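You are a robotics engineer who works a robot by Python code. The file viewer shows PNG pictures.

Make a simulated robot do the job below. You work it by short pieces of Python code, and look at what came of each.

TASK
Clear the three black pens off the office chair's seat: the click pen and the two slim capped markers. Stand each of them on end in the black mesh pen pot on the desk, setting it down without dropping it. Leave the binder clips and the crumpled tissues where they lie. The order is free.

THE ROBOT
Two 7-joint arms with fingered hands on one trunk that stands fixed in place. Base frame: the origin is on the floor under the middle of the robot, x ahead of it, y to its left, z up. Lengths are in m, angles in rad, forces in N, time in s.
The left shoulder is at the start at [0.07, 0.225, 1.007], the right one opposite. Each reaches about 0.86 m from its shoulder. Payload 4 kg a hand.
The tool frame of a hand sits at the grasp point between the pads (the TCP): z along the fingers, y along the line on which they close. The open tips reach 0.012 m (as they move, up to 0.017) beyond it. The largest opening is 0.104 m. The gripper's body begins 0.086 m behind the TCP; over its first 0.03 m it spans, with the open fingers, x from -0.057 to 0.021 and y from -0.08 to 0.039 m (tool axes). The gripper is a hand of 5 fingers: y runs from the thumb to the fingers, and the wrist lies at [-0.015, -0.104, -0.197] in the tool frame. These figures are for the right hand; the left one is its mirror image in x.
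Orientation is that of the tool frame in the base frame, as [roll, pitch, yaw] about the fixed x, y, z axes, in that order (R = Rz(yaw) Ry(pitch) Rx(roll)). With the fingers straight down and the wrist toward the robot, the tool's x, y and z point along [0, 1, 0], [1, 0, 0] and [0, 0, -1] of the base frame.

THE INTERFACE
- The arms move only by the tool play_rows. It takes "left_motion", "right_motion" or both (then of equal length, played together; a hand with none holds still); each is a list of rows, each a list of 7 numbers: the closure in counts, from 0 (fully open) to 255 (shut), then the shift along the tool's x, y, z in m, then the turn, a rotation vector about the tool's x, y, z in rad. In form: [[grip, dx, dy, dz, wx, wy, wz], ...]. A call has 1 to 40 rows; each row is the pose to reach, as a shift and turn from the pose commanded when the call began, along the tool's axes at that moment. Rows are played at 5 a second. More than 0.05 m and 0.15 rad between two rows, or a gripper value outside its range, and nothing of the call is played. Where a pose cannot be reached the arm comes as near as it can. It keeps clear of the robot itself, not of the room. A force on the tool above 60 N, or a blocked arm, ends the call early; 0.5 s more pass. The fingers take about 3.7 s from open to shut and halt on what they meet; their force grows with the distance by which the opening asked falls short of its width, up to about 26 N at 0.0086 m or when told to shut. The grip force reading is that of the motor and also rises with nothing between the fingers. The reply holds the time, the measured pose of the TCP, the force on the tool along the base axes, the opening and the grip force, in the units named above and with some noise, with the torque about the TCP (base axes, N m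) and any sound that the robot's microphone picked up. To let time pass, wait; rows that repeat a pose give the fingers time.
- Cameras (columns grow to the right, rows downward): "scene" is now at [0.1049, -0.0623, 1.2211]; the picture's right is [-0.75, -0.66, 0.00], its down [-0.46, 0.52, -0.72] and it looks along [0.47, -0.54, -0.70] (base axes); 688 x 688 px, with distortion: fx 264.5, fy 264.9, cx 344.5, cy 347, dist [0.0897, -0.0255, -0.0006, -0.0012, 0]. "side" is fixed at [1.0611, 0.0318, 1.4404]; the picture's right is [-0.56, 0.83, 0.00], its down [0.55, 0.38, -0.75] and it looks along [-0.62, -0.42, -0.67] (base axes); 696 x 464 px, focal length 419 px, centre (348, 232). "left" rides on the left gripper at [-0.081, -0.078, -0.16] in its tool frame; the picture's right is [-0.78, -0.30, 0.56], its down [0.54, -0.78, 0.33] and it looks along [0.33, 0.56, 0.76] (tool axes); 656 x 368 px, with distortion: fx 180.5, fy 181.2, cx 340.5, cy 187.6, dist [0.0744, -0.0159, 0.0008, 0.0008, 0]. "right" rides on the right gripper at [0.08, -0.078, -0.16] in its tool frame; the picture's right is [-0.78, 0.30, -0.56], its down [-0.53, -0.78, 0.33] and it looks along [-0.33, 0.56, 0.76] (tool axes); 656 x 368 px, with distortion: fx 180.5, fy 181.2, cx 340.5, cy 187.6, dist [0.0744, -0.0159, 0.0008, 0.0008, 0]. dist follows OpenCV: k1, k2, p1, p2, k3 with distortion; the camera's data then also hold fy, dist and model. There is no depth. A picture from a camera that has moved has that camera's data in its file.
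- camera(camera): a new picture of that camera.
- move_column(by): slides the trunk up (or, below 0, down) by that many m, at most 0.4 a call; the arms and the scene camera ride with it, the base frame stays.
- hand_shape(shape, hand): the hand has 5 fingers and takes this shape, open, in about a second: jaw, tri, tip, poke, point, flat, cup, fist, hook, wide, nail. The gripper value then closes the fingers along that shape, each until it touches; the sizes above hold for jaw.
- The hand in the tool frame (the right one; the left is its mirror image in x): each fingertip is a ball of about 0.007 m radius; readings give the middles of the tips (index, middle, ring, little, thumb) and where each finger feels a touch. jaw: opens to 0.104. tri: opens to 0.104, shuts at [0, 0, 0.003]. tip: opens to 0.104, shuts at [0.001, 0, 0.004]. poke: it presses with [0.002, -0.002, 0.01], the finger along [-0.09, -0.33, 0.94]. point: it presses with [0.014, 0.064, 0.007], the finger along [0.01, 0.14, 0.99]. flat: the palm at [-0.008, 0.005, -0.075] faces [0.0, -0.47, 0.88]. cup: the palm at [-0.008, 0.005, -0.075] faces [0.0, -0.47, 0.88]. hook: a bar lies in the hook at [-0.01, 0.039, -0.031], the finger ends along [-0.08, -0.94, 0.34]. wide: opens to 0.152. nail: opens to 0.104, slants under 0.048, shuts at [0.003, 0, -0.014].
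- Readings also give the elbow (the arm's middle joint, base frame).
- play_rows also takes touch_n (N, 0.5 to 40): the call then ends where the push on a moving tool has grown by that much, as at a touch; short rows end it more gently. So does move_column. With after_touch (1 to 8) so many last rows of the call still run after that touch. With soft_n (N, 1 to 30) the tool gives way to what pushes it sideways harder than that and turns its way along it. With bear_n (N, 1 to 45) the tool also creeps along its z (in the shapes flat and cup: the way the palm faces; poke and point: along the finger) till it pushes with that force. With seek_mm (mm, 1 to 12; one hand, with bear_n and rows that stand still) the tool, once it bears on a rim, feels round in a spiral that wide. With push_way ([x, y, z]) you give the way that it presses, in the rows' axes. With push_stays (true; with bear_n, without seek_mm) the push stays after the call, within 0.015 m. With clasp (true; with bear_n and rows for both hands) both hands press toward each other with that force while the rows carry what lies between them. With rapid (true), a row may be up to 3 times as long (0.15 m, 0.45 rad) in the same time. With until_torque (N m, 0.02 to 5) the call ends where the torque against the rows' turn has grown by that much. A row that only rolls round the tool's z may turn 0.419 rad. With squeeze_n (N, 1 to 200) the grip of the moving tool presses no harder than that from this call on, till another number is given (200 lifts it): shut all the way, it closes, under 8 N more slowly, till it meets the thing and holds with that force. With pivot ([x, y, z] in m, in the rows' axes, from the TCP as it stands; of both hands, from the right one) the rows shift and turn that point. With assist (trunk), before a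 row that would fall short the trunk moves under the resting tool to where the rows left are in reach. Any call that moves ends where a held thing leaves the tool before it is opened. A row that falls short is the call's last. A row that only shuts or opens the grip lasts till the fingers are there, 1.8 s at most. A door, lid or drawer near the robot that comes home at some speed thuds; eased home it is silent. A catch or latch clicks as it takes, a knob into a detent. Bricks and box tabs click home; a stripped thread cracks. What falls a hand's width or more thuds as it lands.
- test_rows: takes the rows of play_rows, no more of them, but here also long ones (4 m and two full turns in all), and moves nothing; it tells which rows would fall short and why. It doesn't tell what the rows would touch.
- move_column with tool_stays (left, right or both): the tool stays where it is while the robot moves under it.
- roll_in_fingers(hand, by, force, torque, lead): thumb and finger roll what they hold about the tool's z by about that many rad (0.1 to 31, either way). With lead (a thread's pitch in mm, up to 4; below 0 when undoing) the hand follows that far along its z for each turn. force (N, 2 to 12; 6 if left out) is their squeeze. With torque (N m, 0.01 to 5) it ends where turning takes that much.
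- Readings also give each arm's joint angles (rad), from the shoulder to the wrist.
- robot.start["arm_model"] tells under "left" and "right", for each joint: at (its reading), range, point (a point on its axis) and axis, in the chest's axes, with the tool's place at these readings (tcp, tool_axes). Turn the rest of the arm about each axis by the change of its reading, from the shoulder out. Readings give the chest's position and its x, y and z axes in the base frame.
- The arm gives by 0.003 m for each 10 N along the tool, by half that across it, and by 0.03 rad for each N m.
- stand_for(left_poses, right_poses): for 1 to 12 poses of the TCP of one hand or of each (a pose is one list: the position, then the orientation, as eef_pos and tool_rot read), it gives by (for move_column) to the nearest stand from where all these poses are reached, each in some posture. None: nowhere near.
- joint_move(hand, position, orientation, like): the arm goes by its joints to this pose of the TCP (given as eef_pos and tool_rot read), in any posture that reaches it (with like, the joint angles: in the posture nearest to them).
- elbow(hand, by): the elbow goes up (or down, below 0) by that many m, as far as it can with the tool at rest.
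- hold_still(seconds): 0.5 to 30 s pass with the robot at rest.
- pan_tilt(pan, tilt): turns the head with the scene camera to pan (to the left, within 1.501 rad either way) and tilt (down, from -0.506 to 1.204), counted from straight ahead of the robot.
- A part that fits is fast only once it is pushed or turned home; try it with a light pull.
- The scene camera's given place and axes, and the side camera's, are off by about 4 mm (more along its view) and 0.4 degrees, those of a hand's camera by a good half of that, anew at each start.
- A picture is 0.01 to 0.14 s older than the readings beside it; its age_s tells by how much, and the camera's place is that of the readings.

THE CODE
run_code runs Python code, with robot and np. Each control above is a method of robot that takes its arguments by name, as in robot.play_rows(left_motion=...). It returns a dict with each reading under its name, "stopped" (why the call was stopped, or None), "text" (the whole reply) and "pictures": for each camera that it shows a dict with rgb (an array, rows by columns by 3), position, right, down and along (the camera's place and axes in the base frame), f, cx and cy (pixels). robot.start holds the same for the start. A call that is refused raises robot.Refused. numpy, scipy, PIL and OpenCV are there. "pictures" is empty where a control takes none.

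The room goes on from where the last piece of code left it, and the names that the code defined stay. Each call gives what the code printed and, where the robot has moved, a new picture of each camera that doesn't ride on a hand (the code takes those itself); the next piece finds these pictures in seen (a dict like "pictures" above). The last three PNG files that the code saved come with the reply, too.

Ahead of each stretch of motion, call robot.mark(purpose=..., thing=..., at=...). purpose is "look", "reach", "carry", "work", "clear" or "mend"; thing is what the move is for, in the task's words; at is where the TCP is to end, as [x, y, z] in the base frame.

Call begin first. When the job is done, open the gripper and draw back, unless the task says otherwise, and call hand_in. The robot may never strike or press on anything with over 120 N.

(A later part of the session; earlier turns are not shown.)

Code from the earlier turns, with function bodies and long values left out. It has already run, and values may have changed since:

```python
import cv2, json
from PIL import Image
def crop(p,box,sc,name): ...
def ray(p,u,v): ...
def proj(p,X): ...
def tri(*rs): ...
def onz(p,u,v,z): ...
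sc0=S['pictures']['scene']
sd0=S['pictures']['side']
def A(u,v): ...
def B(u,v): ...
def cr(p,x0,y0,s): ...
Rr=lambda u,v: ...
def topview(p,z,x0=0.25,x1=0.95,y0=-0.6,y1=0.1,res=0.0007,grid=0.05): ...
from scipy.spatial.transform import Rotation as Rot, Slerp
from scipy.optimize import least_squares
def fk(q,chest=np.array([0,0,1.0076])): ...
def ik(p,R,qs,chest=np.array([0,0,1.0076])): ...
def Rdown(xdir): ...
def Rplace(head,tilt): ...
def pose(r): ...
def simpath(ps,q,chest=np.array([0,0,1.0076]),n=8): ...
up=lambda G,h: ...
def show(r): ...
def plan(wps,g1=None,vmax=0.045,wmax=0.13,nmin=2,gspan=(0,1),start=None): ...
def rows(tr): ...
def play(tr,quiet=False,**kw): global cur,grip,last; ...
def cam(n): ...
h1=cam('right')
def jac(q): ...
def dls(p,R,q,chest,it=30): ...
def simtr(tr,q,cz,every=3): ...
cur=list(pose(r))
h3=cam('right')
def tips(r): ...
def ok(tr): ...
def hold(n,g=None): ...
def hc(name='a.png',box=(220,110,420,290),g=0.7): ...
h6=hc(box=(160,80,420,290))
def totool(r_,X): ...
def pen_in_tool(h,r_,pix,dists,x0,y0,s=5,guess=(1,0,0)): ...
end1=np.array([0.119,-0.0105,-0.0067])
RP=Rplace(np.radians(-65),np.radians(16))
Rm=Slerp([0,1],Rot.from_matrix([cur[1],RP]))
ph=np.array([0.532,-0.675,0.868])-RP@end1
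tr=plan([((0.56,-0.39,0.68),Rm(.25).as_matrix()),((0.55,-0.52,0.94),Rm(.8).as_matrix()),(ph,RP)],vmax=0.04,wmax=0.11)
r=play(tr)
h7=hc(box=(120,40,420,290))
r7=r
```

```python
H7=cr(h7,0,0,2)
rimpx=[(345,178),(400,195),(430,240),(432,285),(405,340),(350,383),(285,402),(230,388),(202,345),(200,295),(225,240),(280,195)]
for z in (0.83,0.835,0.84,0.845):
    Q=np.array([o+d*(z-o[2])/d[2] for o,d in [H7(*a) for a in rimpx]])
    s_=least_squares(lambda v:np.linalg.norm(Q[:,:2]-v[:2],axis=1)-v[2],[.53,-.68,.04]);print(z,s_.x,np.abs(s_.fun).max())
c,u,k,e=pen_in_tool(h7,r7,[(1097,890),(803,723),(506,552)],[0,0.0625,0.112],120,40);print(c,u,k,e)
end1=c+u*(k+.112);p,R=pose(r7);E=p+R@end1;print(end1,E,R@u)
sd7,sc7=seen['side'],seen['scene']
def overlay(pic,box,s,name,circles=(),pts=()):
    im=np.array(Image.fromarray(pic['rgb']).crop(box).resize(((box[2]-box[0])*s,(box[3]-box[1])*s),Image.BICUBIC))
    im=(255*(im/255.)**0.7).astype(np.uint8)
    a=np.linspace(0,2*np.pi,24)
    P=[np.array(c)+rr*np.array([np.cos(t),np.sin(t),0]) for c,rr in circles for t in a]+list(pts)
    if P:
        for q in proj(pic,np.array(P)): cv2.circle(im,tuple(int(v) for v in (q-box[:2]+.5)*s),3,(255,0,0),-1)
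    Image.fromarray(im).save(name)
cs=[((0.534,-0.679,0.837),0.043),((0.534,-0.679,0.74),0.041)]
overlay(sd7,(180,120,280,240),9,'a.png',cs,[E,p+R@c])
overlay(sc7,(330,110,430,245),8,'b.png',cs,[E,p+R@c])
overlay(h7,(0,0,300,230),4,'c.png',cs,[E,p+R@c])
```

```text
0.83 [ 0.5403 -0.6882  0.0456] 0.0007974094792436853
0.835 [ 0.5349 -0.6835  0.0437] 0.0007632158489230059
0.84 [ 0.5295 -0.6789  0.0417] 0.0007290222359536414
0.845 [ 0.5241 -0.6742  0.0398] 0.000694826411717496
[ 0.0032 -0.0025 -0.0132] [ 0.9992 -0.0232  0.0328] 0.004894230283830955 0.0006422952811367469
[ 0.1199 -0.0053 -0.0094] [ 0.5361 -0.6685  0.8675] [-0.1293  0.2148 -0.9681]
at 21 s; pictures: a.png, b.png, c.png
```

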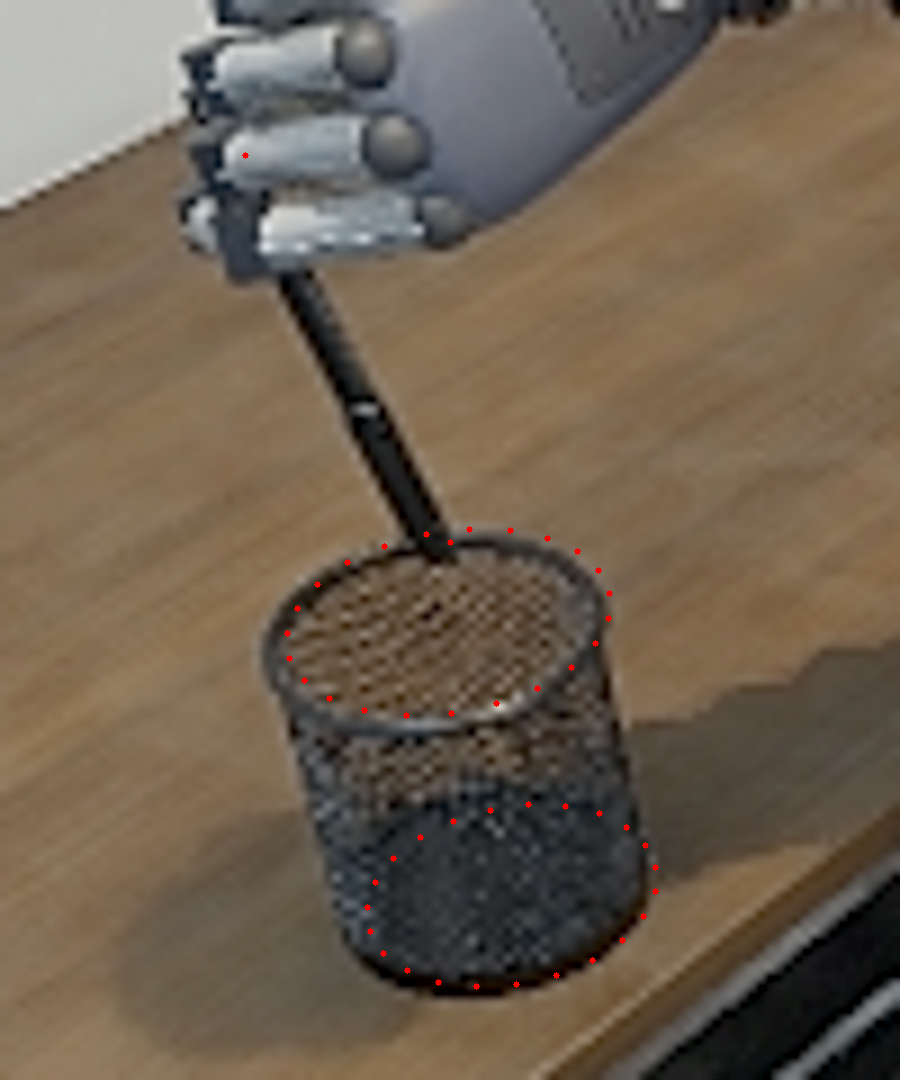

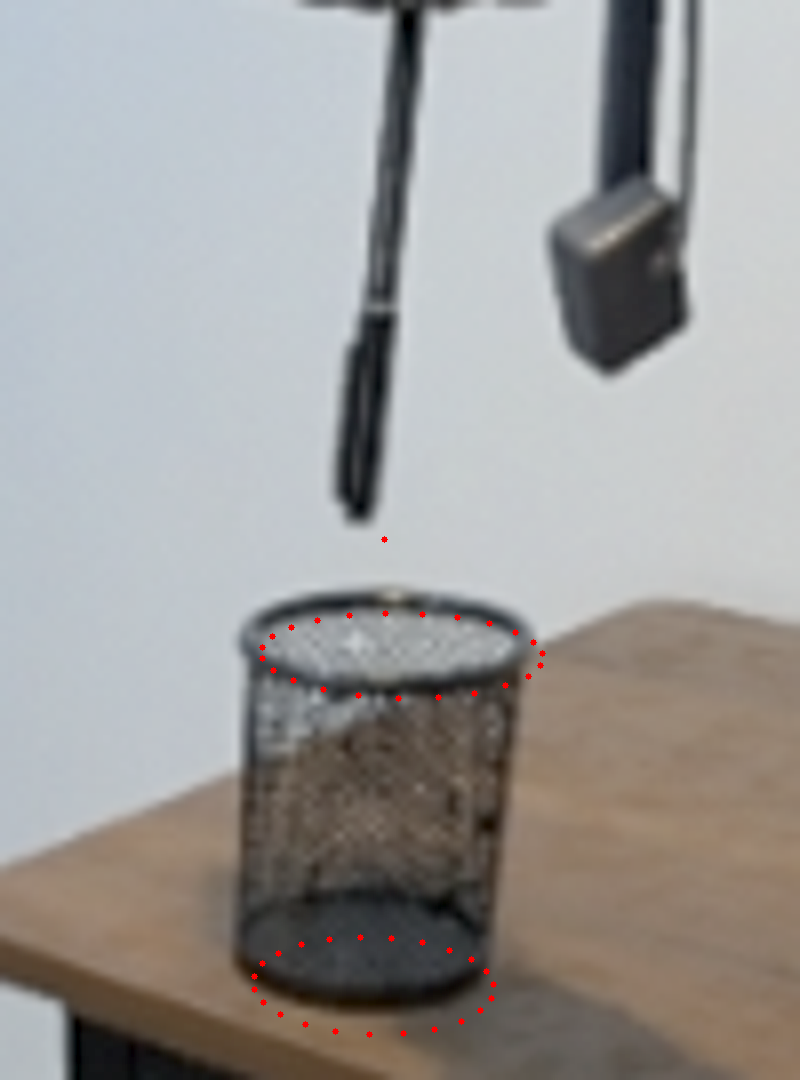

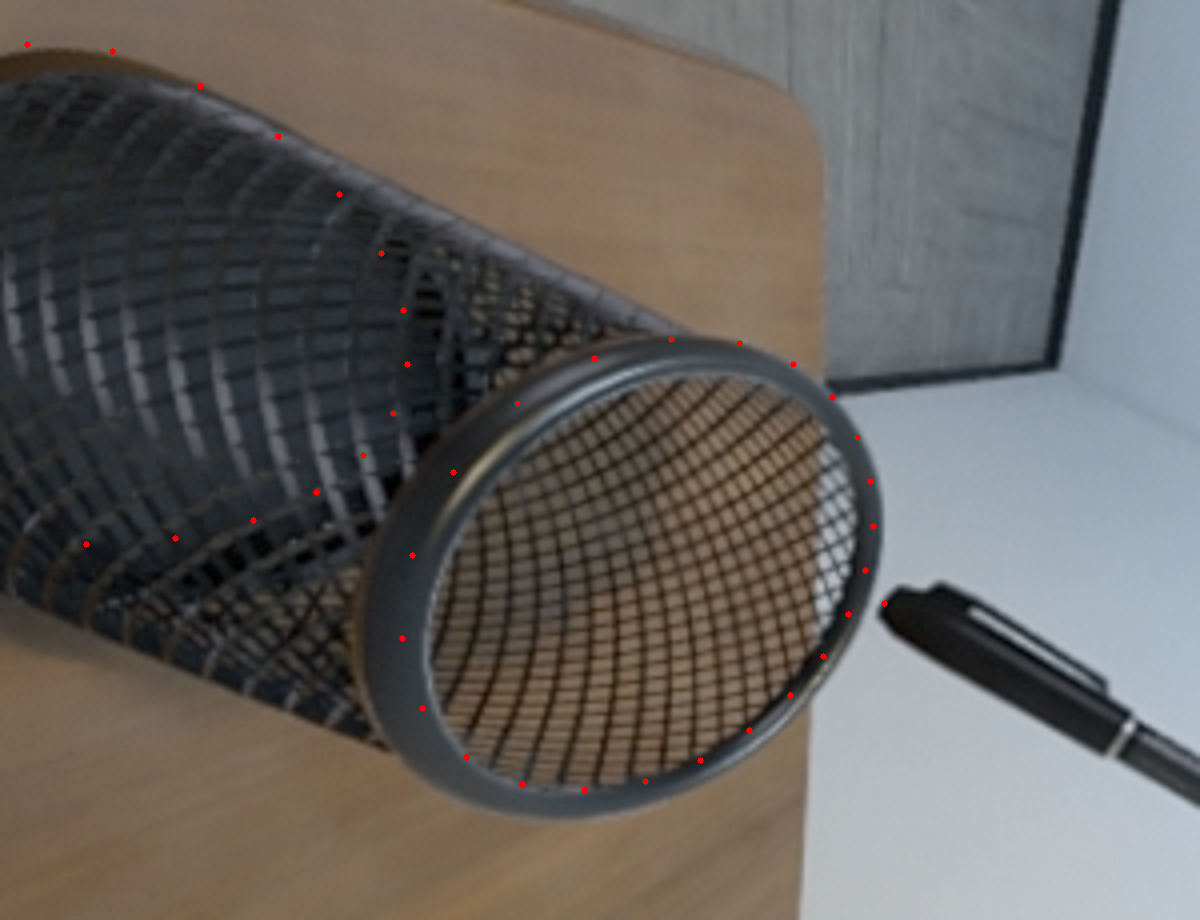

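```python
POT=np.array([0.534,-0.682]);FL=0.746
pe=np.r_[POT,FL]-RP@end1
robot.mark(purpose='carry',thing='slim capped marker (middle of the seat)',at=[float(a) for a in pe])
tr=plan([(pe+[0,0,0.010],RP)],vmax=0.028)
assert ok(tr)
r=play(tr,quiet=True)
h8=hc('a.png',box=(160,80,420,290))
assert not r['stopped']
r=play([(cur[0]-[0,0,0.002*i],RP,255) for i in range(1,8)],touch_n=1.0)
h9=hc('b.png',box=(160,80,420,290));print(pose(r)[0]+pose(r)[1]@end1)
```

```text
aim [ 0.5566 -0.7179  0.8687] off [ 0.002   0.0011 -0.0022] rot off 0.007
stopped: stopped in row 7 (right hand): the force on the tool changed by as much as was asked; the commanded pose now lies on the row's line, as far along as the tool got
time_s: 24.4
right_eef_pos: [0.5587, -0.7184, 0.8574]
right_tool_rot: [-3.135, 1.286, 2.012]
right_wrist_force: [0.3, -1.1, 1.3]
right_moment: [0.0, 0.03, -0.03]
right_opening: 0.0038
right_grasp_force: 5.2
right_shape: nail
right_fingertips: [[0.0034, 0.007, -0.0139], [-0.0094, -0.0035, -0.057], [-0.0251, -0.0056, -0.0641], [-0.038, -0.0057, -0.0697], [0.0029, -0.0121, -0.0155]]
right_touch: [[0.0026, 0.0021, -0.0123], -, -, -, [0.0024, -0.0072, -0.0132]]
right_joint angles: [0.117, 1.833, -0.079, 1.492, 0.927, -0.473, -0.468]
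right_elbow: [0.0806, -0.545, 0.9033]
right joints allow a turn about the tool's z of: [4.363, -3.142]
chest position: [0.0008, 0.0, 0.8166]
stopped in row 7 (right hand): the force on the tool changed by as much as was asked; the commanded pose now lies on the row's line, as far along as the tool got
aim [ 0.5566 -0.7179  0.8547] off [ 0.0021 -0.0005  0.0027] rot off 0.006
[ 0.5357 -0.682   0.7449]
at 24 s; pictures: scene, side, a.png, b.png
```

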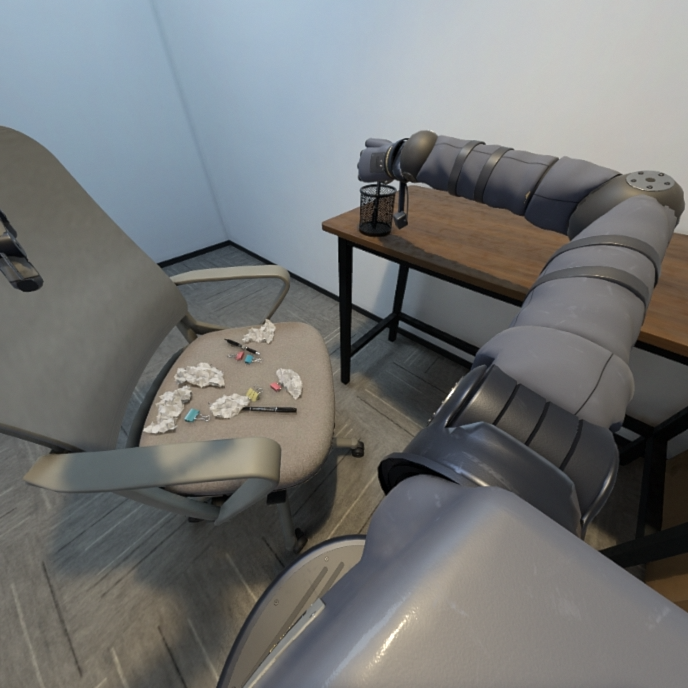

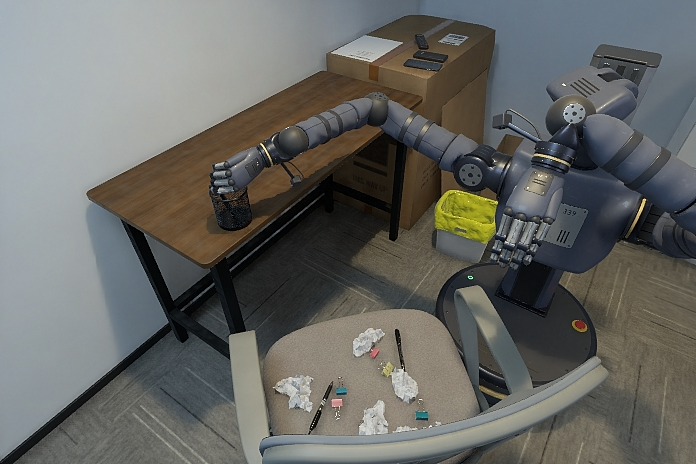

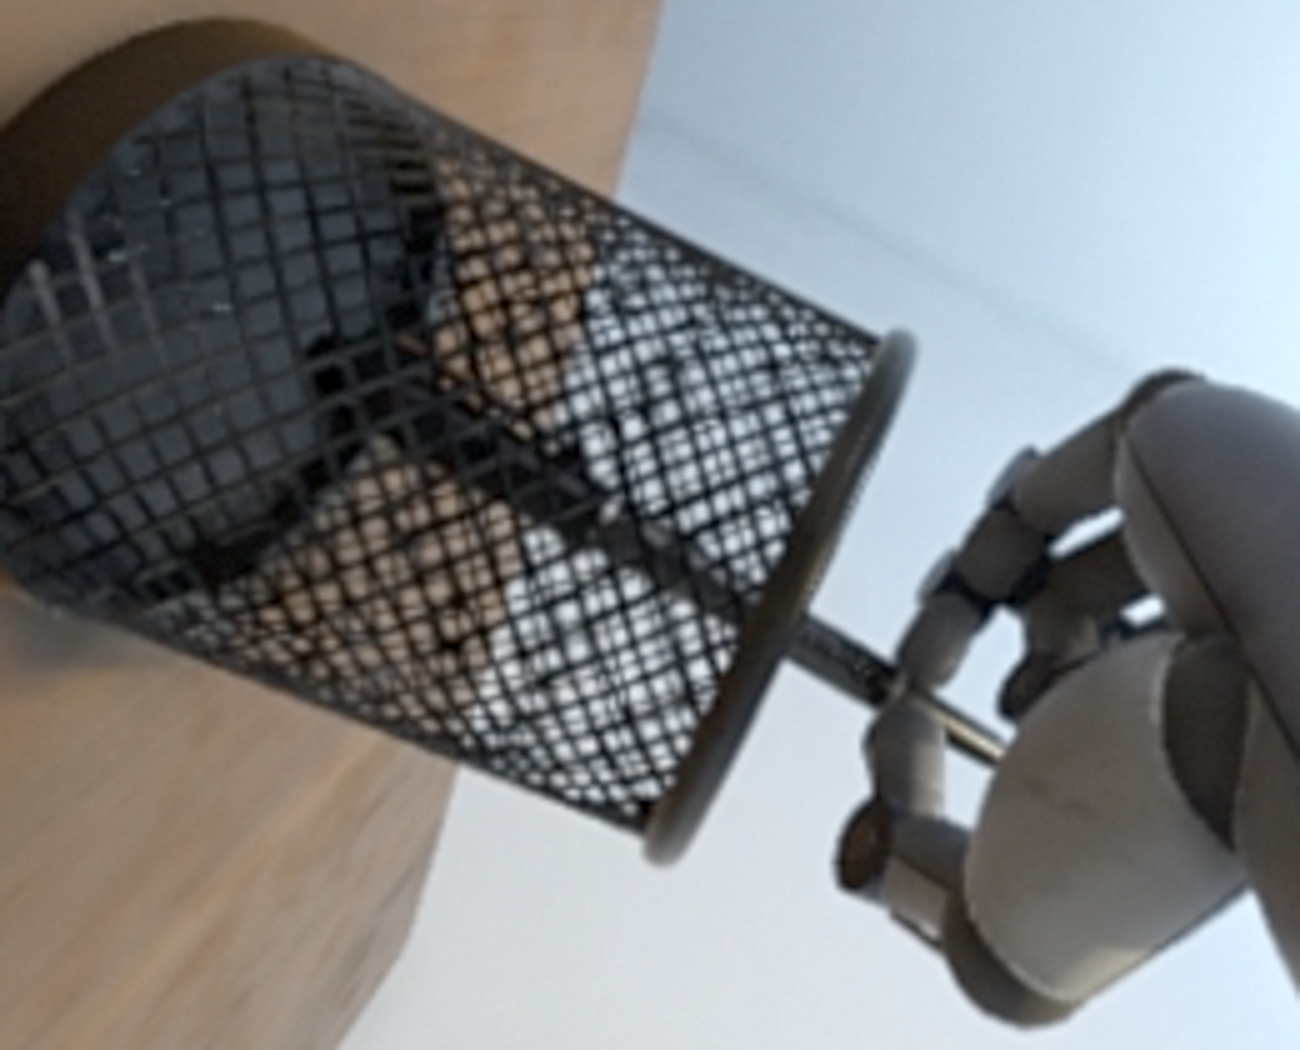

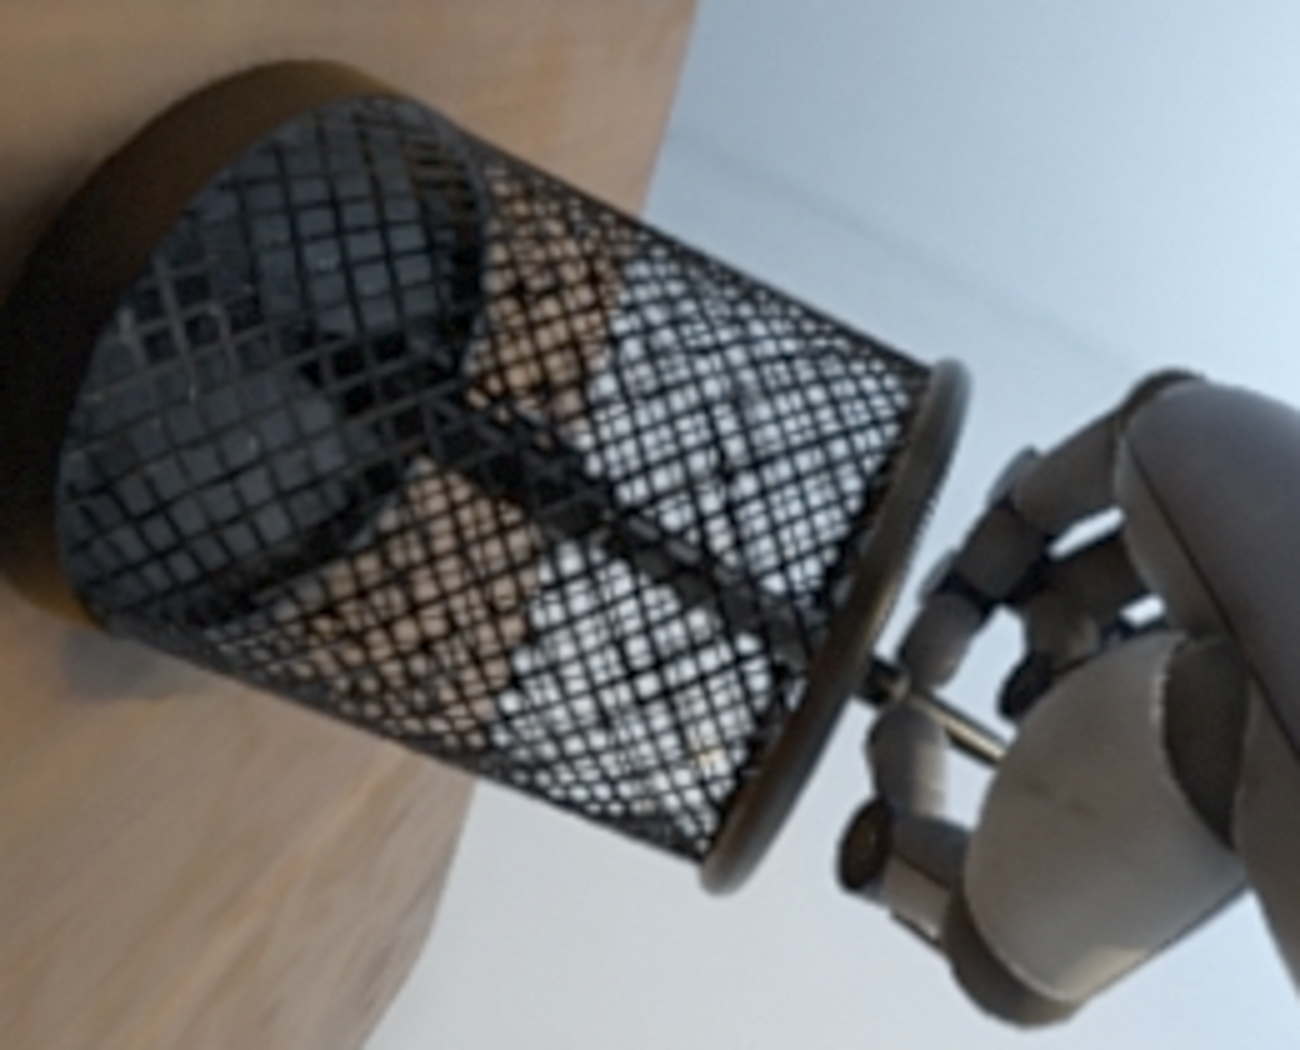

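```python
cur=[pose(r)[0]-[0.0015,0,0],RP]
hv=np.array([np.cos(np.radians(-65)),np.sin(np.radians(-65)),0])
pb=cur[0]+[0,0,0.06]-0.05*hv
robot.mark(purpose='clear',thing='slim capped marker (middle of the seat)',at=[float(a) for a in pb])
r=play(hold(1,200),quiet=True)
h10=hc('a.png',box=(160,80,420,290));print(r['text'][-600:])
tr=plan([(cur[0]+[0,0,0.025]-0.004*hv,RP),(pb,RP)],vmax=0.03)
assert ok(tr)
r=play(tr)
h11=hc('b.png',box=(120,40,420,290))
```

```text
aim [ 0.5572 -0.7184  0.8574] off [ 0.0016  0.     -0.0002] rot off 0.006
0.01]
right_opening: 0.0231
right_grasp_force: 0.1
right_shape: nail
right_fingertips: [[0.0031, 0.0179, -0.0139], [-0.009, -0.0047, -0.048], [-0.025, -0.0062, -0.0558], [-0.0374, -0.0075, -0.0635], [0.0023, -0.0181, -0.0154]]
right_joint angles: [0.119, 1.833, -0.079, 1.492, 0.925, -0.473, -0.466]
right_elbow: [0.0806, -0.545, 0.9033]
right joints allow a turn about the tool's z of: [4.363, -3.142]
trunk travel left (down, up): [-0.313, 0.627]
chest position: [0.0009, -0.0001, 0.8166]
chest axes: [[1.0, 0.0, -0.0001], [0.0, 1.0, 0.0002], [0.0001, -0.0002, 1.0]]
head pan, tilt: [-0.846, 0.773]
stopped: None
time_s: 27.5
right_eef_pos: [0.5362, -0.6741, 0.9183]
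right_tool_rot: [-3.129, 1.286, 2.018]
right_wrist_force: [0.1, -0.5, 0.6]
right_moment: [-0.02, -0.01, 0.01]
right_opening: 0.0231
right_grasp_force: 0.0
right_shape: nail
right_fingertips: [[0.0031, 0.0179, -0.0139], [-0.0089, -0.0044, -0.0468], [-0.025, -0.0062, -0.0558], [-0.0357, -0.0085, -0.062], [0.0023, -0.0181, -0.0154]]
right_joint angles: [0.264, 1.951, -0.117, 1.625, 1.026, -0.599, -0.454]
right_elbow: [0.0597, -0.5324, 0.9351]
right joints allow a turn about the tool's z of: [4.538, -3.142]
chest position: [0.0009, -0.0001, 0.8166]
aim [ 0.5361 -0.6731  0.9174] off [ 0.0001 -0.001   0.0009] rot off 0.007
at 28 s; pictures: scene, side, a.png, b.png
```

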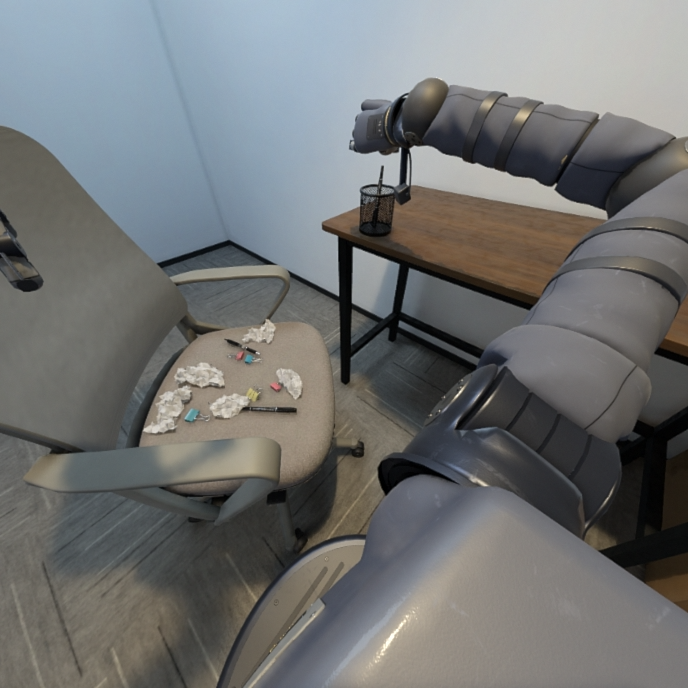

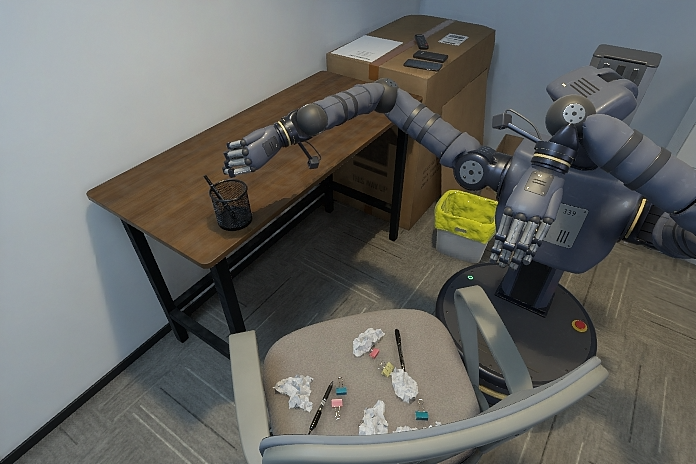

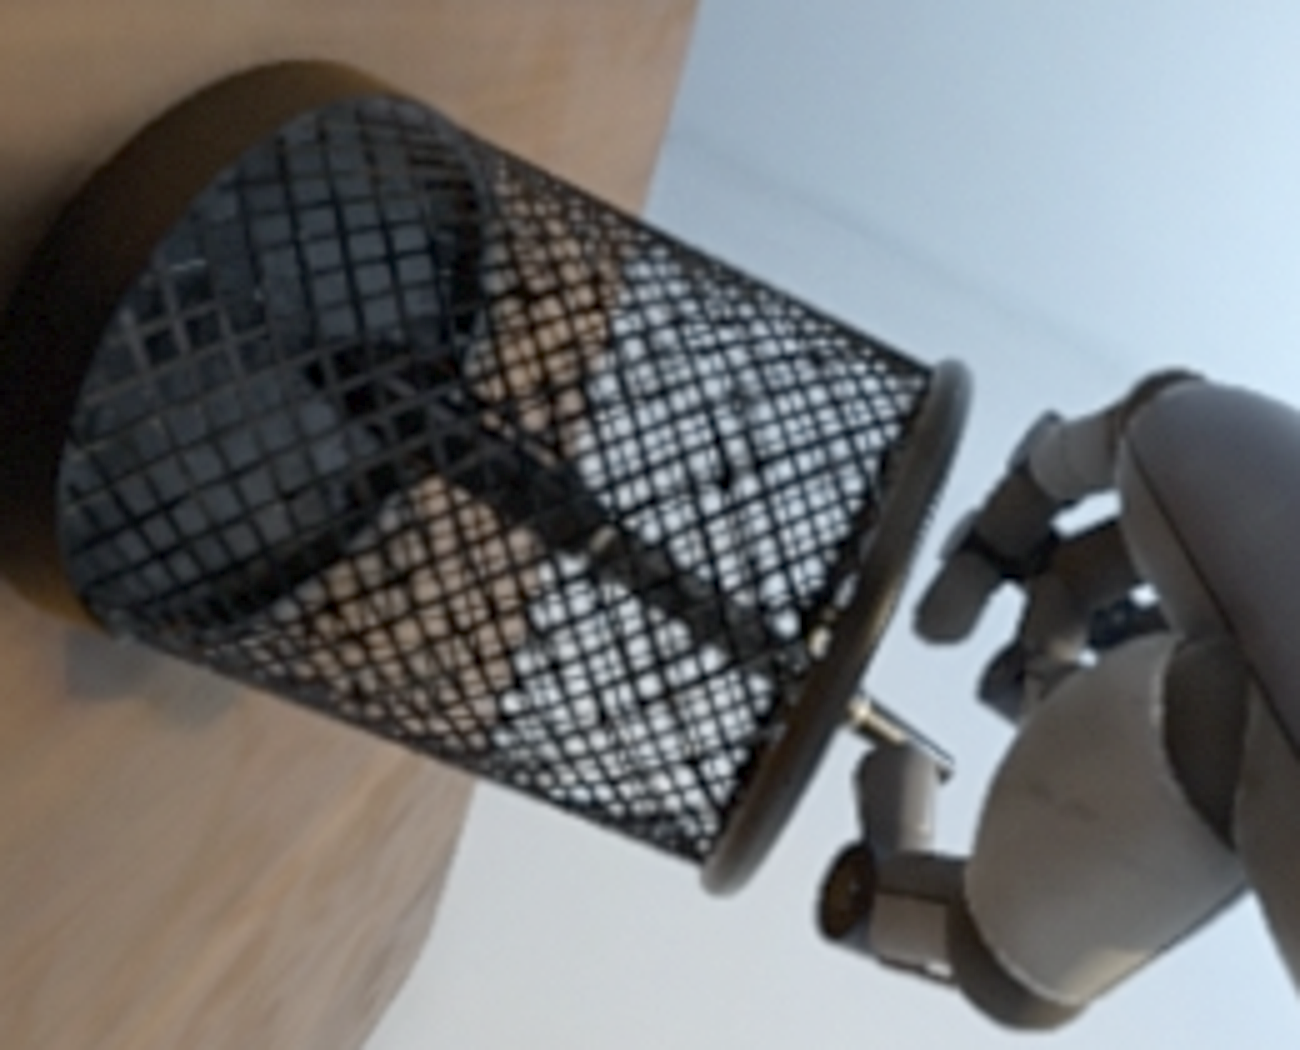

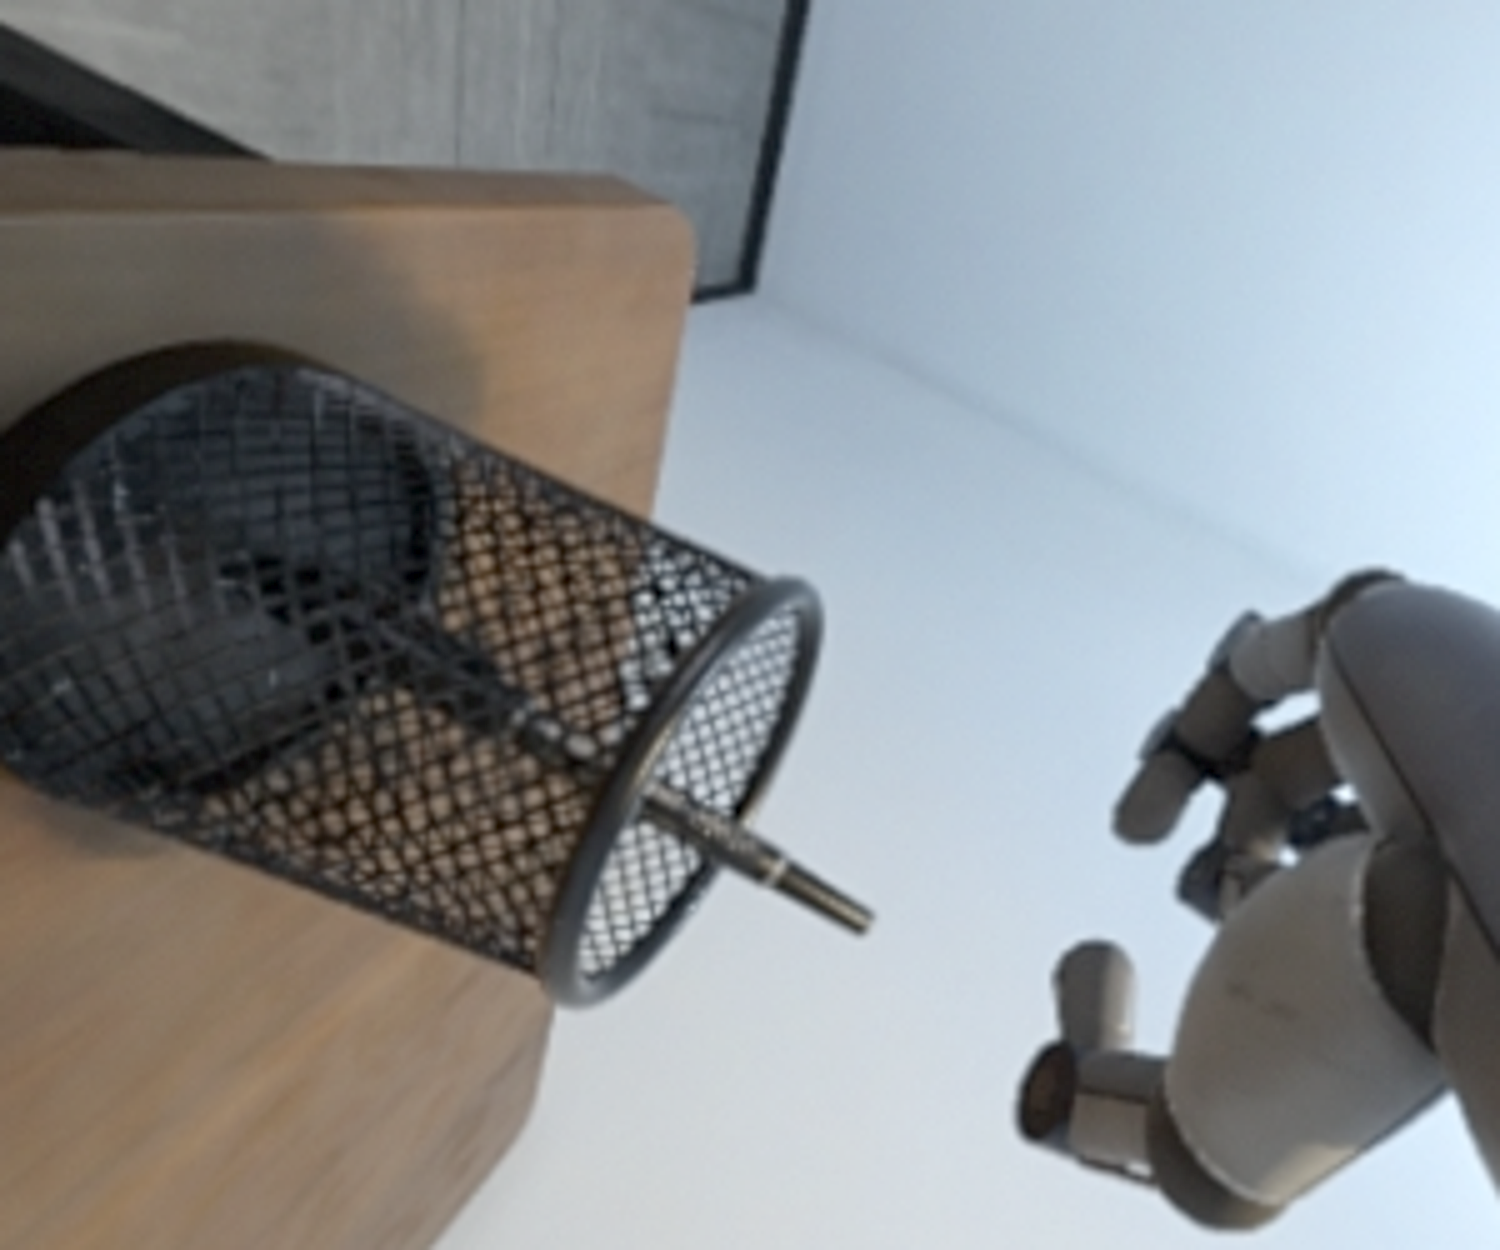

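```python
qn=np.array(r['right_joint angles']);ch=np.array([0,0,0.8166])
for nm,h,pp in (('m2 h1',h1,[(213,668),(225,558),(230,437)]),('m2 h3',h3,[(96,570),(116,366)]),('click h1',h1,[(559,371),(574,320),(594,256)]),('click h3',h3,[(608,319),(623,253),(644,179)])):
    print(nm,[onz(h,(u+.5)/2-.5,(v+.5)/2-.5,0.472) for u,v in pp])
R2=Rdown((0.795,0.607));R3=Rdown((0.976,0.218))
for nm,tg,Rt in (('m2',(0.44,-0.26,0.56),R2),('click',(0.66,-0.30,0.56),R3),('mid',(0.5,-0.36,0.66),Slerp([0,1],Rot.from_matrix([RP,R2]))(0.75).as_matrix())):
    print(nm,ok(plan([(tg,Rt)])))
    for like in ([1.0,0.6,-1.2,1.9,0.3,-1.6,1.8],[1.4,0.6,-1.7,1.9,0.5,-1.5,2.0],[1.8,0.6,-2.2,1.9,0.7,-1.2,2.2]):
        qt,e=ik(np.array(tg),Rt,np.array(like),ch);print(' qt',np.round(qt,2),round(e,4))
        for s in np.linspace(0,1,7)[1:]:
            a,b,P=fk(qn*(1-s)+qt*s,ch);print('    tcp',np.round(a,2),'cam',np.round(a+b@[.08,-.078,-.16],2),'wr',np.round(P[5],2),'elb',np.round(P[3],2))
```

```text
m2 h1 [array([ 0.4174, -0.2458,  0.472 ]), array([ 0.4563, -0.218 ,  0.472 ]), array([ 0.505 , -0.1797,  0.472 ])]
m2 h3 [array([ 0.4575, -0.2183,  0.472 ]), array([ 0.5069, -0.1796,  0.472 ])]
click h1 [array([ 0.6381, -0.304 ,  0.472 ]), array([ 0.6926, -0.2907,  0.472 ]), array([ 0.7752, -0.2723,  0.472 ])]
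click h3 [array([ 0.6372, -0.3049,  0.472 ]), array([ 0.6949, -0.2904,  0.472 ]), array([ 0.7793, -0.2731,  0.472 ])]
m2 True
 qt [ 1.18  0.94 -1.35  2.28  0.78 -2.01  2.08] 0.0
    tcp [ 0.51 -0.65  0.77] cam [ 0.4  -0.5   0.82] wr [ 0.37 -0.54  0.91] elb [ 0.06 -0.55  0.88]
    tcp [ 0.5  -0.58  0.66] cam [ 0.43 -0.43  0.77] wr [ 0.39 -0.5   0.84] elb [ 0.08 -0.55  0.83]
    tcp [ 0.49 -0.49  0.59] cam [ 0.46 -0.36  0.74] wr [ 0.4  -0.43  0.79] elb [ 0.12 -0.55  0.79]
    tcp [ 0.47 -0.39  0.56] cam [ 0.47 -0.28  0.72] wr [ 0.41 -0.35  0.77] elb [ 0.16 -0.54  0.75]
    tcp [ 0.46 -0.31  0.55] cam [ 0.47 -0.21  0.71] wr [ 0.4  -0.26  0.76] elb [ 0.21 -0.51  0.74]
    tcp [ 0.44 -0.26  0.56] cam [ 0.46 -0.15  0.72] wr [ 0.36 -0.19  0.76] elb [ 0.27 -0.48  0.74]
 qt [ 1.44  0.95 -1.65  2.28  0.88 -1.89  2.2 ] 0.0
    tcp [ 0.51 -0.65  0.77] cam [ 0.4  -0.5   0.82] wr [ 0.37 -0.54  0.9 ] elb [ 0.06 -0.55  0.88]
    tcp [ 0.5  -0.57  0.66] cam [ 0.43 -0.43  0.77] wr [ 0.39 -0.5   0.84] elb [ 0.08 -0.56  0.83]
    tcp [ 0.49 -0.47  0.59] cam [ 0.46 -0.35  0.74] wr [ 0.4  -0.43  0.79] elb [ 0.12 -0.55  0.79]
    tcp [ 0.48 -0.37  0.56] cam [ 0.48 -0.27  0.72] wr [ 0.41 -0.34  0.77] elb [ 0.17 -0.54  0.77]
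    tcp [ 0.46 -0.3   0.55] cam [ 0.48 -0.2   0.72] wr [ 0.4  -0.26  0.76] elb [ 0.22 -0.51  0.77]
    tcp [ 0.44 -0.26  0.56] cam [ 0.46 -0.15  0.72] wr [ 0.36 -0.19  0.76] elb [ 0.28 -0.48  0.79]
 qt [ 1.96  0.82 -2.24  2.28  1.06 -1.58  2.41] 0.0
    tcp [ 0.52 -0.64  0.76] cam [ 0.4  -0.49  0.81] wr [ 0.37 -0.55  0.89] elb [ 0.06 -0.55  0.87]
    tcp [ 0.52 -0.53  0.64] cam [ 0.44 -0.41  0.77] wr [ 0.39 -0.49  0.82] elb [ 0.09 -0.55  0.82]
    tcp [ 0.52 -0.39  0.58] cam [ 0.47 -0.31  0.75] wr [ 0.42 -0.4   0.78] elb [ 0.14 -0.55  0.79]
    tcp [ 0.5  -0.28  0.56] cam [ 0.48 -0.22  0.74] wr [ 0.42 -0.3   0.77] elb [ 0.21 -0.52  0.79]
    tcp [ 0.46 -0.24  0.55] cam [ 0.47 -0.16  0.73] wr [ 0.4  -0.22  0.76] elb [ 0.26 -0.49  0.83]
    tcp [ 0.44 -0.26  0.56] cam [ 0.46 -0.15  0.72] wr [ 0.36 -0.19  0.76] elb [ 0.29 -0.46  0.89]
right hand would fall short: row 15, 16, 17, 18, 19 (row 15: joint 1, 2 at its end (1 is at the shoulder); short by 0.026 m and 0.105 rad; another posture of the arm reaches the last pose; with assist the robot looks for a place from which the rows are in reach)
click False
 qt [ 1.2   0.46 -1.06  1.17  0.49 -1.92  1.77] 0.0
    tcp [ 0.51 -0.72  0.78] cam [ 0.42 -0.55  0.82] wr [ 0.38 -0.59  0.91] elb [ 0.07 -0.55  0.86]
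    tcp [ 0.52 -0.69  0.66] cam [ 0.47 -0.53  0.76] wr [ 0.42 -0.59  0.83] elb [ 0.11 -0.55  0.79]
    tcp [ 0.55 -0.61  0.57] cam [ 0.55 -0.48  0.71] wr [ 0.48 -0.54  0.76] elb [ 0.17 -0.53  0.73]
    tcp [ 0.59 -0.51  0.52] cam [ 0.63 -0.41  0.68] wr [ 0.54 -0.45  0.73] elb [ 0.24 -0.49  0.7 ]
    tcp [ 0.63 -0.4   0.52] cam [ 0.69 -0.31  0.68] wr [ 0.6  -0.33  0.73] elb [ 0.3  -0.43  0.7 ]
    tcp [ 0.66 -0.3   0.56] cam [ 0.72 -0.21  0.72] wr [ 0.62 -0.2   0.76] elb [ 0.36 -0.36  0.72]
 qt [ 1.43  0.52 -1.51  1.17  0.87 -1.77  1.95] 0.0
    tcp [ 0.51 -0.71  0.77] cam [ 0.42 -0.55  0.81] wr [ 0.37 -0.59  0.9 ] elb [ 0.07 -0.55  0.86]
    tcp [ 0.52 -0.67  0.63] cam [ 0.48 -0.52  0.75] wr [ 0.42 -0.59  0.81] elb [ 0.11 -0.55  0.79]
    tcp [ 0.56 -0.57  0.54] cam [ 0.55 -0.47  0.71] wr [ 0.48 -0.53  0.75] elb [ 0.17 -0.53  0.75]
    tcp [ 0.6  -0.47  0.5 ] cam [ 0.63 -0.39  0.68] wr [ 0.55 -0.43  0.72] elb [ 0.24 -0.49  0.73]
    tcp [ 0.63 -0.37  0.51] cam [ 0.69 -0.29  0.68] wr [ 0.6  -0.32  0.73] elb [ 0.31 -0.44  0.74]
    tcp [ 0.66 -0.3   0.56] cam [ 0.72 -0.21  0.72] wr [ 0.62 -0.2   0.76] elb [ 0.36 -0.37  0.78]
 qt [ 1.69  0.48 -2.01  1.17  1.25 -1.56  2.07] 0.0
    tcp [ 0.51 -0.7   0.74] cam [ 0.42 -0.54  0.8 ] wr [ 0.37 -0.6   0.88] elb [ 0.07 -0.55  0.86]
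    tcp [ 0.53 -0.63  0.59] cam [ 0.48 -0.5   0.74] wr [ 0.42 -0.58  0.78] elb [ 0.11 -0.55  0.79]
    tcp [ 0.57 -0.51  0.51] cam [ 0.56 -0.43  0.69] wr [ 0.49 -0.5   0.72] elb [ 0.18 -0.53  0.75]
    tcp [ 0.6  -0.4   0.48] cam [ 0.64 -0.34  0.67] wr [ 0.56 -0.4   0.7 ] elb [ 0.26 -0.49  0.75]
    tcp [ 0.63 -0.32  0.5 ] cam [ 0.69 -0.26  0.67] wr [ 0.6  -0.29  0.72] elb [ 0.33 -0.43  0.78]
    tcp [ 0.66 -0.3   0.56] cam [ 0.72 -0.21  0.72] wr [ 0.62 -0.2   0.76] elb [ 0.37 -0.36  0.85]
mid True
 qt [ 1.27  1.05 -1.16  2.14  0.64 -2.01  1.28] 0.0
    tcp [ 0.51 -0.67  0.81] cam [ 0.39 -0.51  0.83] wr [ 0.37 -0.55  0.93] elb [ 0.06 -0.55  0.89]
    tcp [ 0.5  -0.63  0.73] cam [ 0.41 -0.47  0.79] wr [ 0.38 -0.52  0.88] elb [ 0.08 -0.55  0.84]
    tcp [ 0.5  -0.56  0.67] cam [ 0.44 -0.4   0.77] wr [ 0.4  -0.46  0.84] elb [ 0.11 -0.55  0.8 ]
    tcp [ 0.5  -0.49  0.64] cam [ 0.47 -0.34  0.76] wr [ 0.42 -0.4   0.83] elb [ 0.15 -0.54  0.78]
    tcp [ 0.5  -0.42  0.64] cam [ 0.48 -0.27  0.76] wr [ 0.42 -0.32  0.83] elb [ 0.2  -0.53  0.76]
    tcp [ 0.5  -0.36  0.66] cam [ 0.49 -0.2   0.77] wr [ 0.41 -0.25  0.83] elb [ 0.25 -0.5   0.77]
 qt [ 1.69  1.08 -1.66  2.14  0.81 -1.86  1.46] 0.0
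    tcp [ 0.51 -0.67  0.8 ] cam [ 0.39 -0.52  0.83] wr [ 0.36 -0.55  0.92] elb [ 0.05 -0.55  0.89]
    tcp [ 0.5  -0.62  0.71] cam [ 0.41 -0.46  0.79] wr [ 0.38 -0.52  0.87] elb [ 0.07 -0.55  0.84]
    tcp [ 0.5  -0.54  0.65] cam [ 0.44 -0.4   0.77] wr [ 0.4  -0.47  0.84] elb [ 0.1  -0.55  0.81]
    tcp [ 0.51 -0.46  0.63] cam [ 0.47 -0.32  0.76] wr [ 0.42 -0.39  0.82] elb [ 0.15 -0.54  0.8 ]
    tcp [ 0.51 -0.4   0.63] cam [ 0.49 -0.25  0.77] wr [ 0.43 -0.32  0.83] elb [ 0.2  -0.53  0.8 ]
    tcp [ 0.5  -0.36  0.66] cam [ 0.49 -0.2   0.77] wr [ 0.41 -0.25  0.83] elb [ 0.24 -0.51  0.84]
 qt [ 2.23  0.95 -2.32  2.14  1.   -1.6   1.66] 0.0
    tcp [ 0.51 -0.66  0.78] cam [ 0.39 -0.51  0.82] wr [ 0.36 -0.56  0.91] elb [ 0.05 -0.55  0.88]
    tcp [ 0.52 -0.58  0.68] cam [ 0.42 -0.44  0.78] wr [ 0.39 -0.52  0.85] elb [ 0.08 -0.56  0.83]
    tcp [ 0.53 -0.47  0.63] cam [ 0.46 -0.36  0.77] wr [ 0.42 -0.44  0.82] elb [ 0.13 -0.55  0.8 ]
    tcp [ 0.53 -0.38  0.61] cam [ 0.48 -0.27  0.77] wr [ 0.44 -0.36  0.81] elb [ 0.18 -0.54  0.82]
    tcp [ 0.52 -0.34  0.62] cam [ 0.49 -0.21  0.77] wr [ 0.43 -0.28  0.82] elb [ 0.23 -0.51  0.86]
    tcp [ 0.5  -0.36  0.66] cam [ 0.49 -0.2   0.77] wr [ 0.41 -0.25  0.83] elb [ 0.24 -0.48  0.93]
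at 28 s; pictures: scene, side
```

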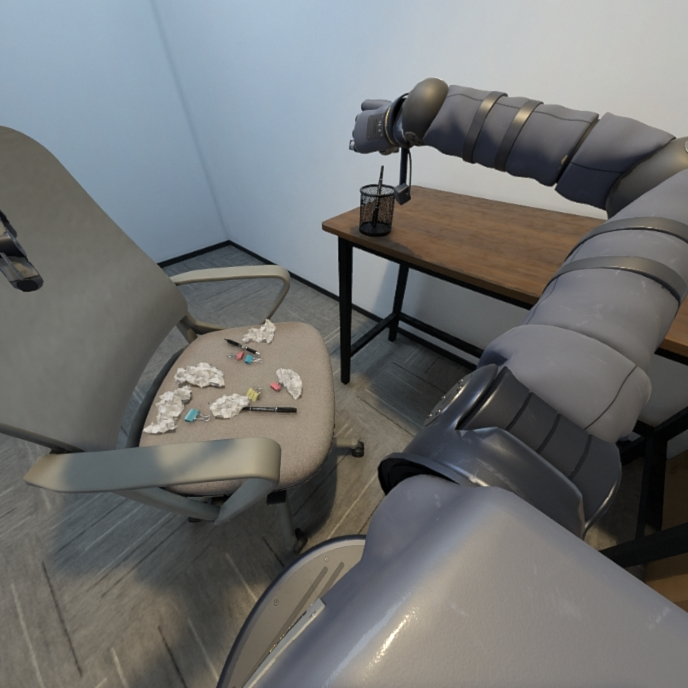

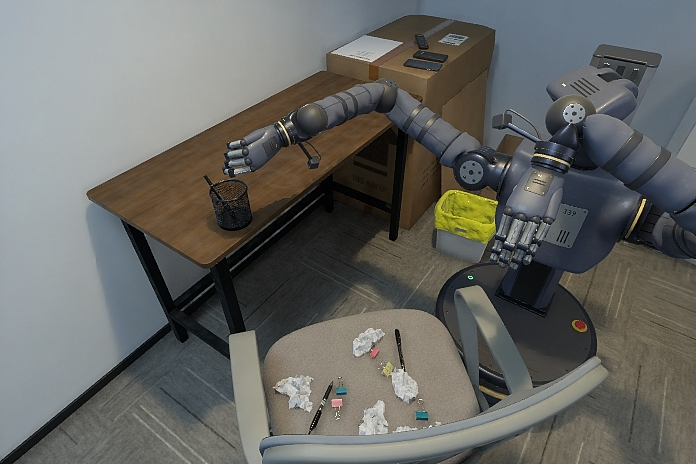

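```python
d2=np.array([0.795,0.607,0]);cap2=np.array([0.418,-0.2465,0.458]);g2=cap2+d2*0.016
g3=np.array([0.657,-0.2995,0.458])
Rm=Slerp([0,1],Rot.from_matrix([RP,R2]));M=lambda s:Rm(s).as_matrix()
for via in ([((0.49,-0.5,0.88),M(.25))],[((0.45,-0.5,0.86),M(.1)),((0.42,-0.42,0.7),M(.4))],[((0.5,-0.55,0.86),M(.1)),((0.48,-0.5,0.68),M(.4))],[((0.47,-0.55,0.86),M(.1)),((0.44,-0.5,0.64),M(.5))]):
    tr=plan(via+[(g2+[0,-0.01,0.09],R2),(g2,R2)]);print(len(tr),ok(tr))
    tr=plan(via+[(g3+[0,-0.01,0.09],R3),(g3,R3)]);print(len(tr),ok(tr))
```

```text
right hand would fall short: row 19, 20, 21 (row 19: joint 1, 2 at its end (1 is at the shoulder); short by 0.017 m and 0.0 rad; another posture of the arm reaches the last pose; with assist the robot looks for a place from which the rows are in reach)
21 False
right hand would fall short: row 18, 19, 20, 21, 22, 23 (row 18: joint 1, 2 at its end (1 is at the shoulder); short by 0.045 m and 0.105 rad; another posture of the arm reaches the last pose; with assist the robot looks for a place from which the rows are in reach)
23 False
right hand would fall short: row 9, 10, 20, 21, 22 (row 9: joint 4 at its end (1 is at the shoulder); short by 0.021 m and 0.07 rad; another posture of the arm reaches the last pose; with assist the robot looks for a place from which the rows are in reach)
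22 False
right hand would fall short: row 9, 10, 20, 21, 22, 23, 24, 25 (row 9: joint 4 at its end (1 is at the shoulder); short by 0.011 m and 0.035 rad; another posture of the arm reaches the last pose; with assist the robot looks for a place from which the rows are in reach)
25 False
right hand would fall short: row 19, 20, 21 (row 19: joint 1, 2 at its end (1 is at the shoulder); short by 0.017 m and 0.0 rad; another posture of the arm reaches the last pose; with assist the robot looks for a place from which the rows are in reach)
21 False
24 True
21 True
24 True
at 28 s; pictures: scene, side
```

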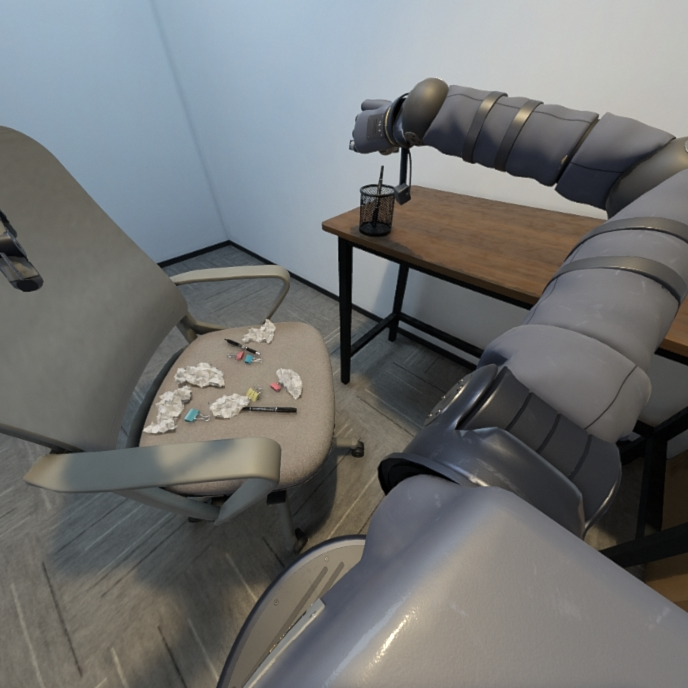

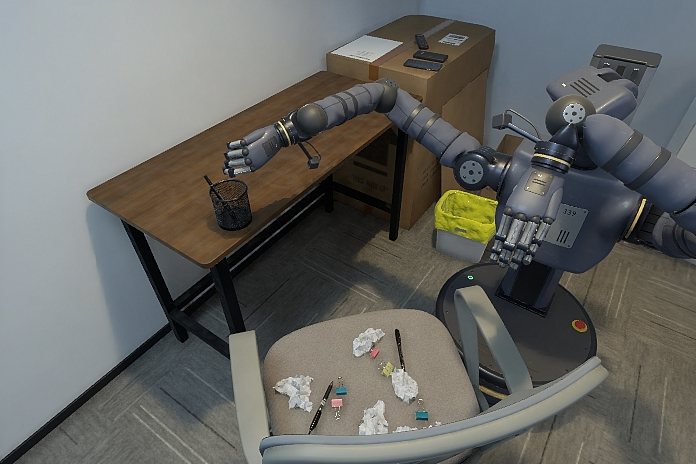

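```python
sc1=seen['scene']
crop(sc0,(90,460,320,560),5,'a.png');crop(sc1,(10,415,300,535),4,'b.png');crop(sd0,(440,270,550,410),7,'c.png')
```

```text
at 28 s; pictures: a.png, b.png, c.png
```

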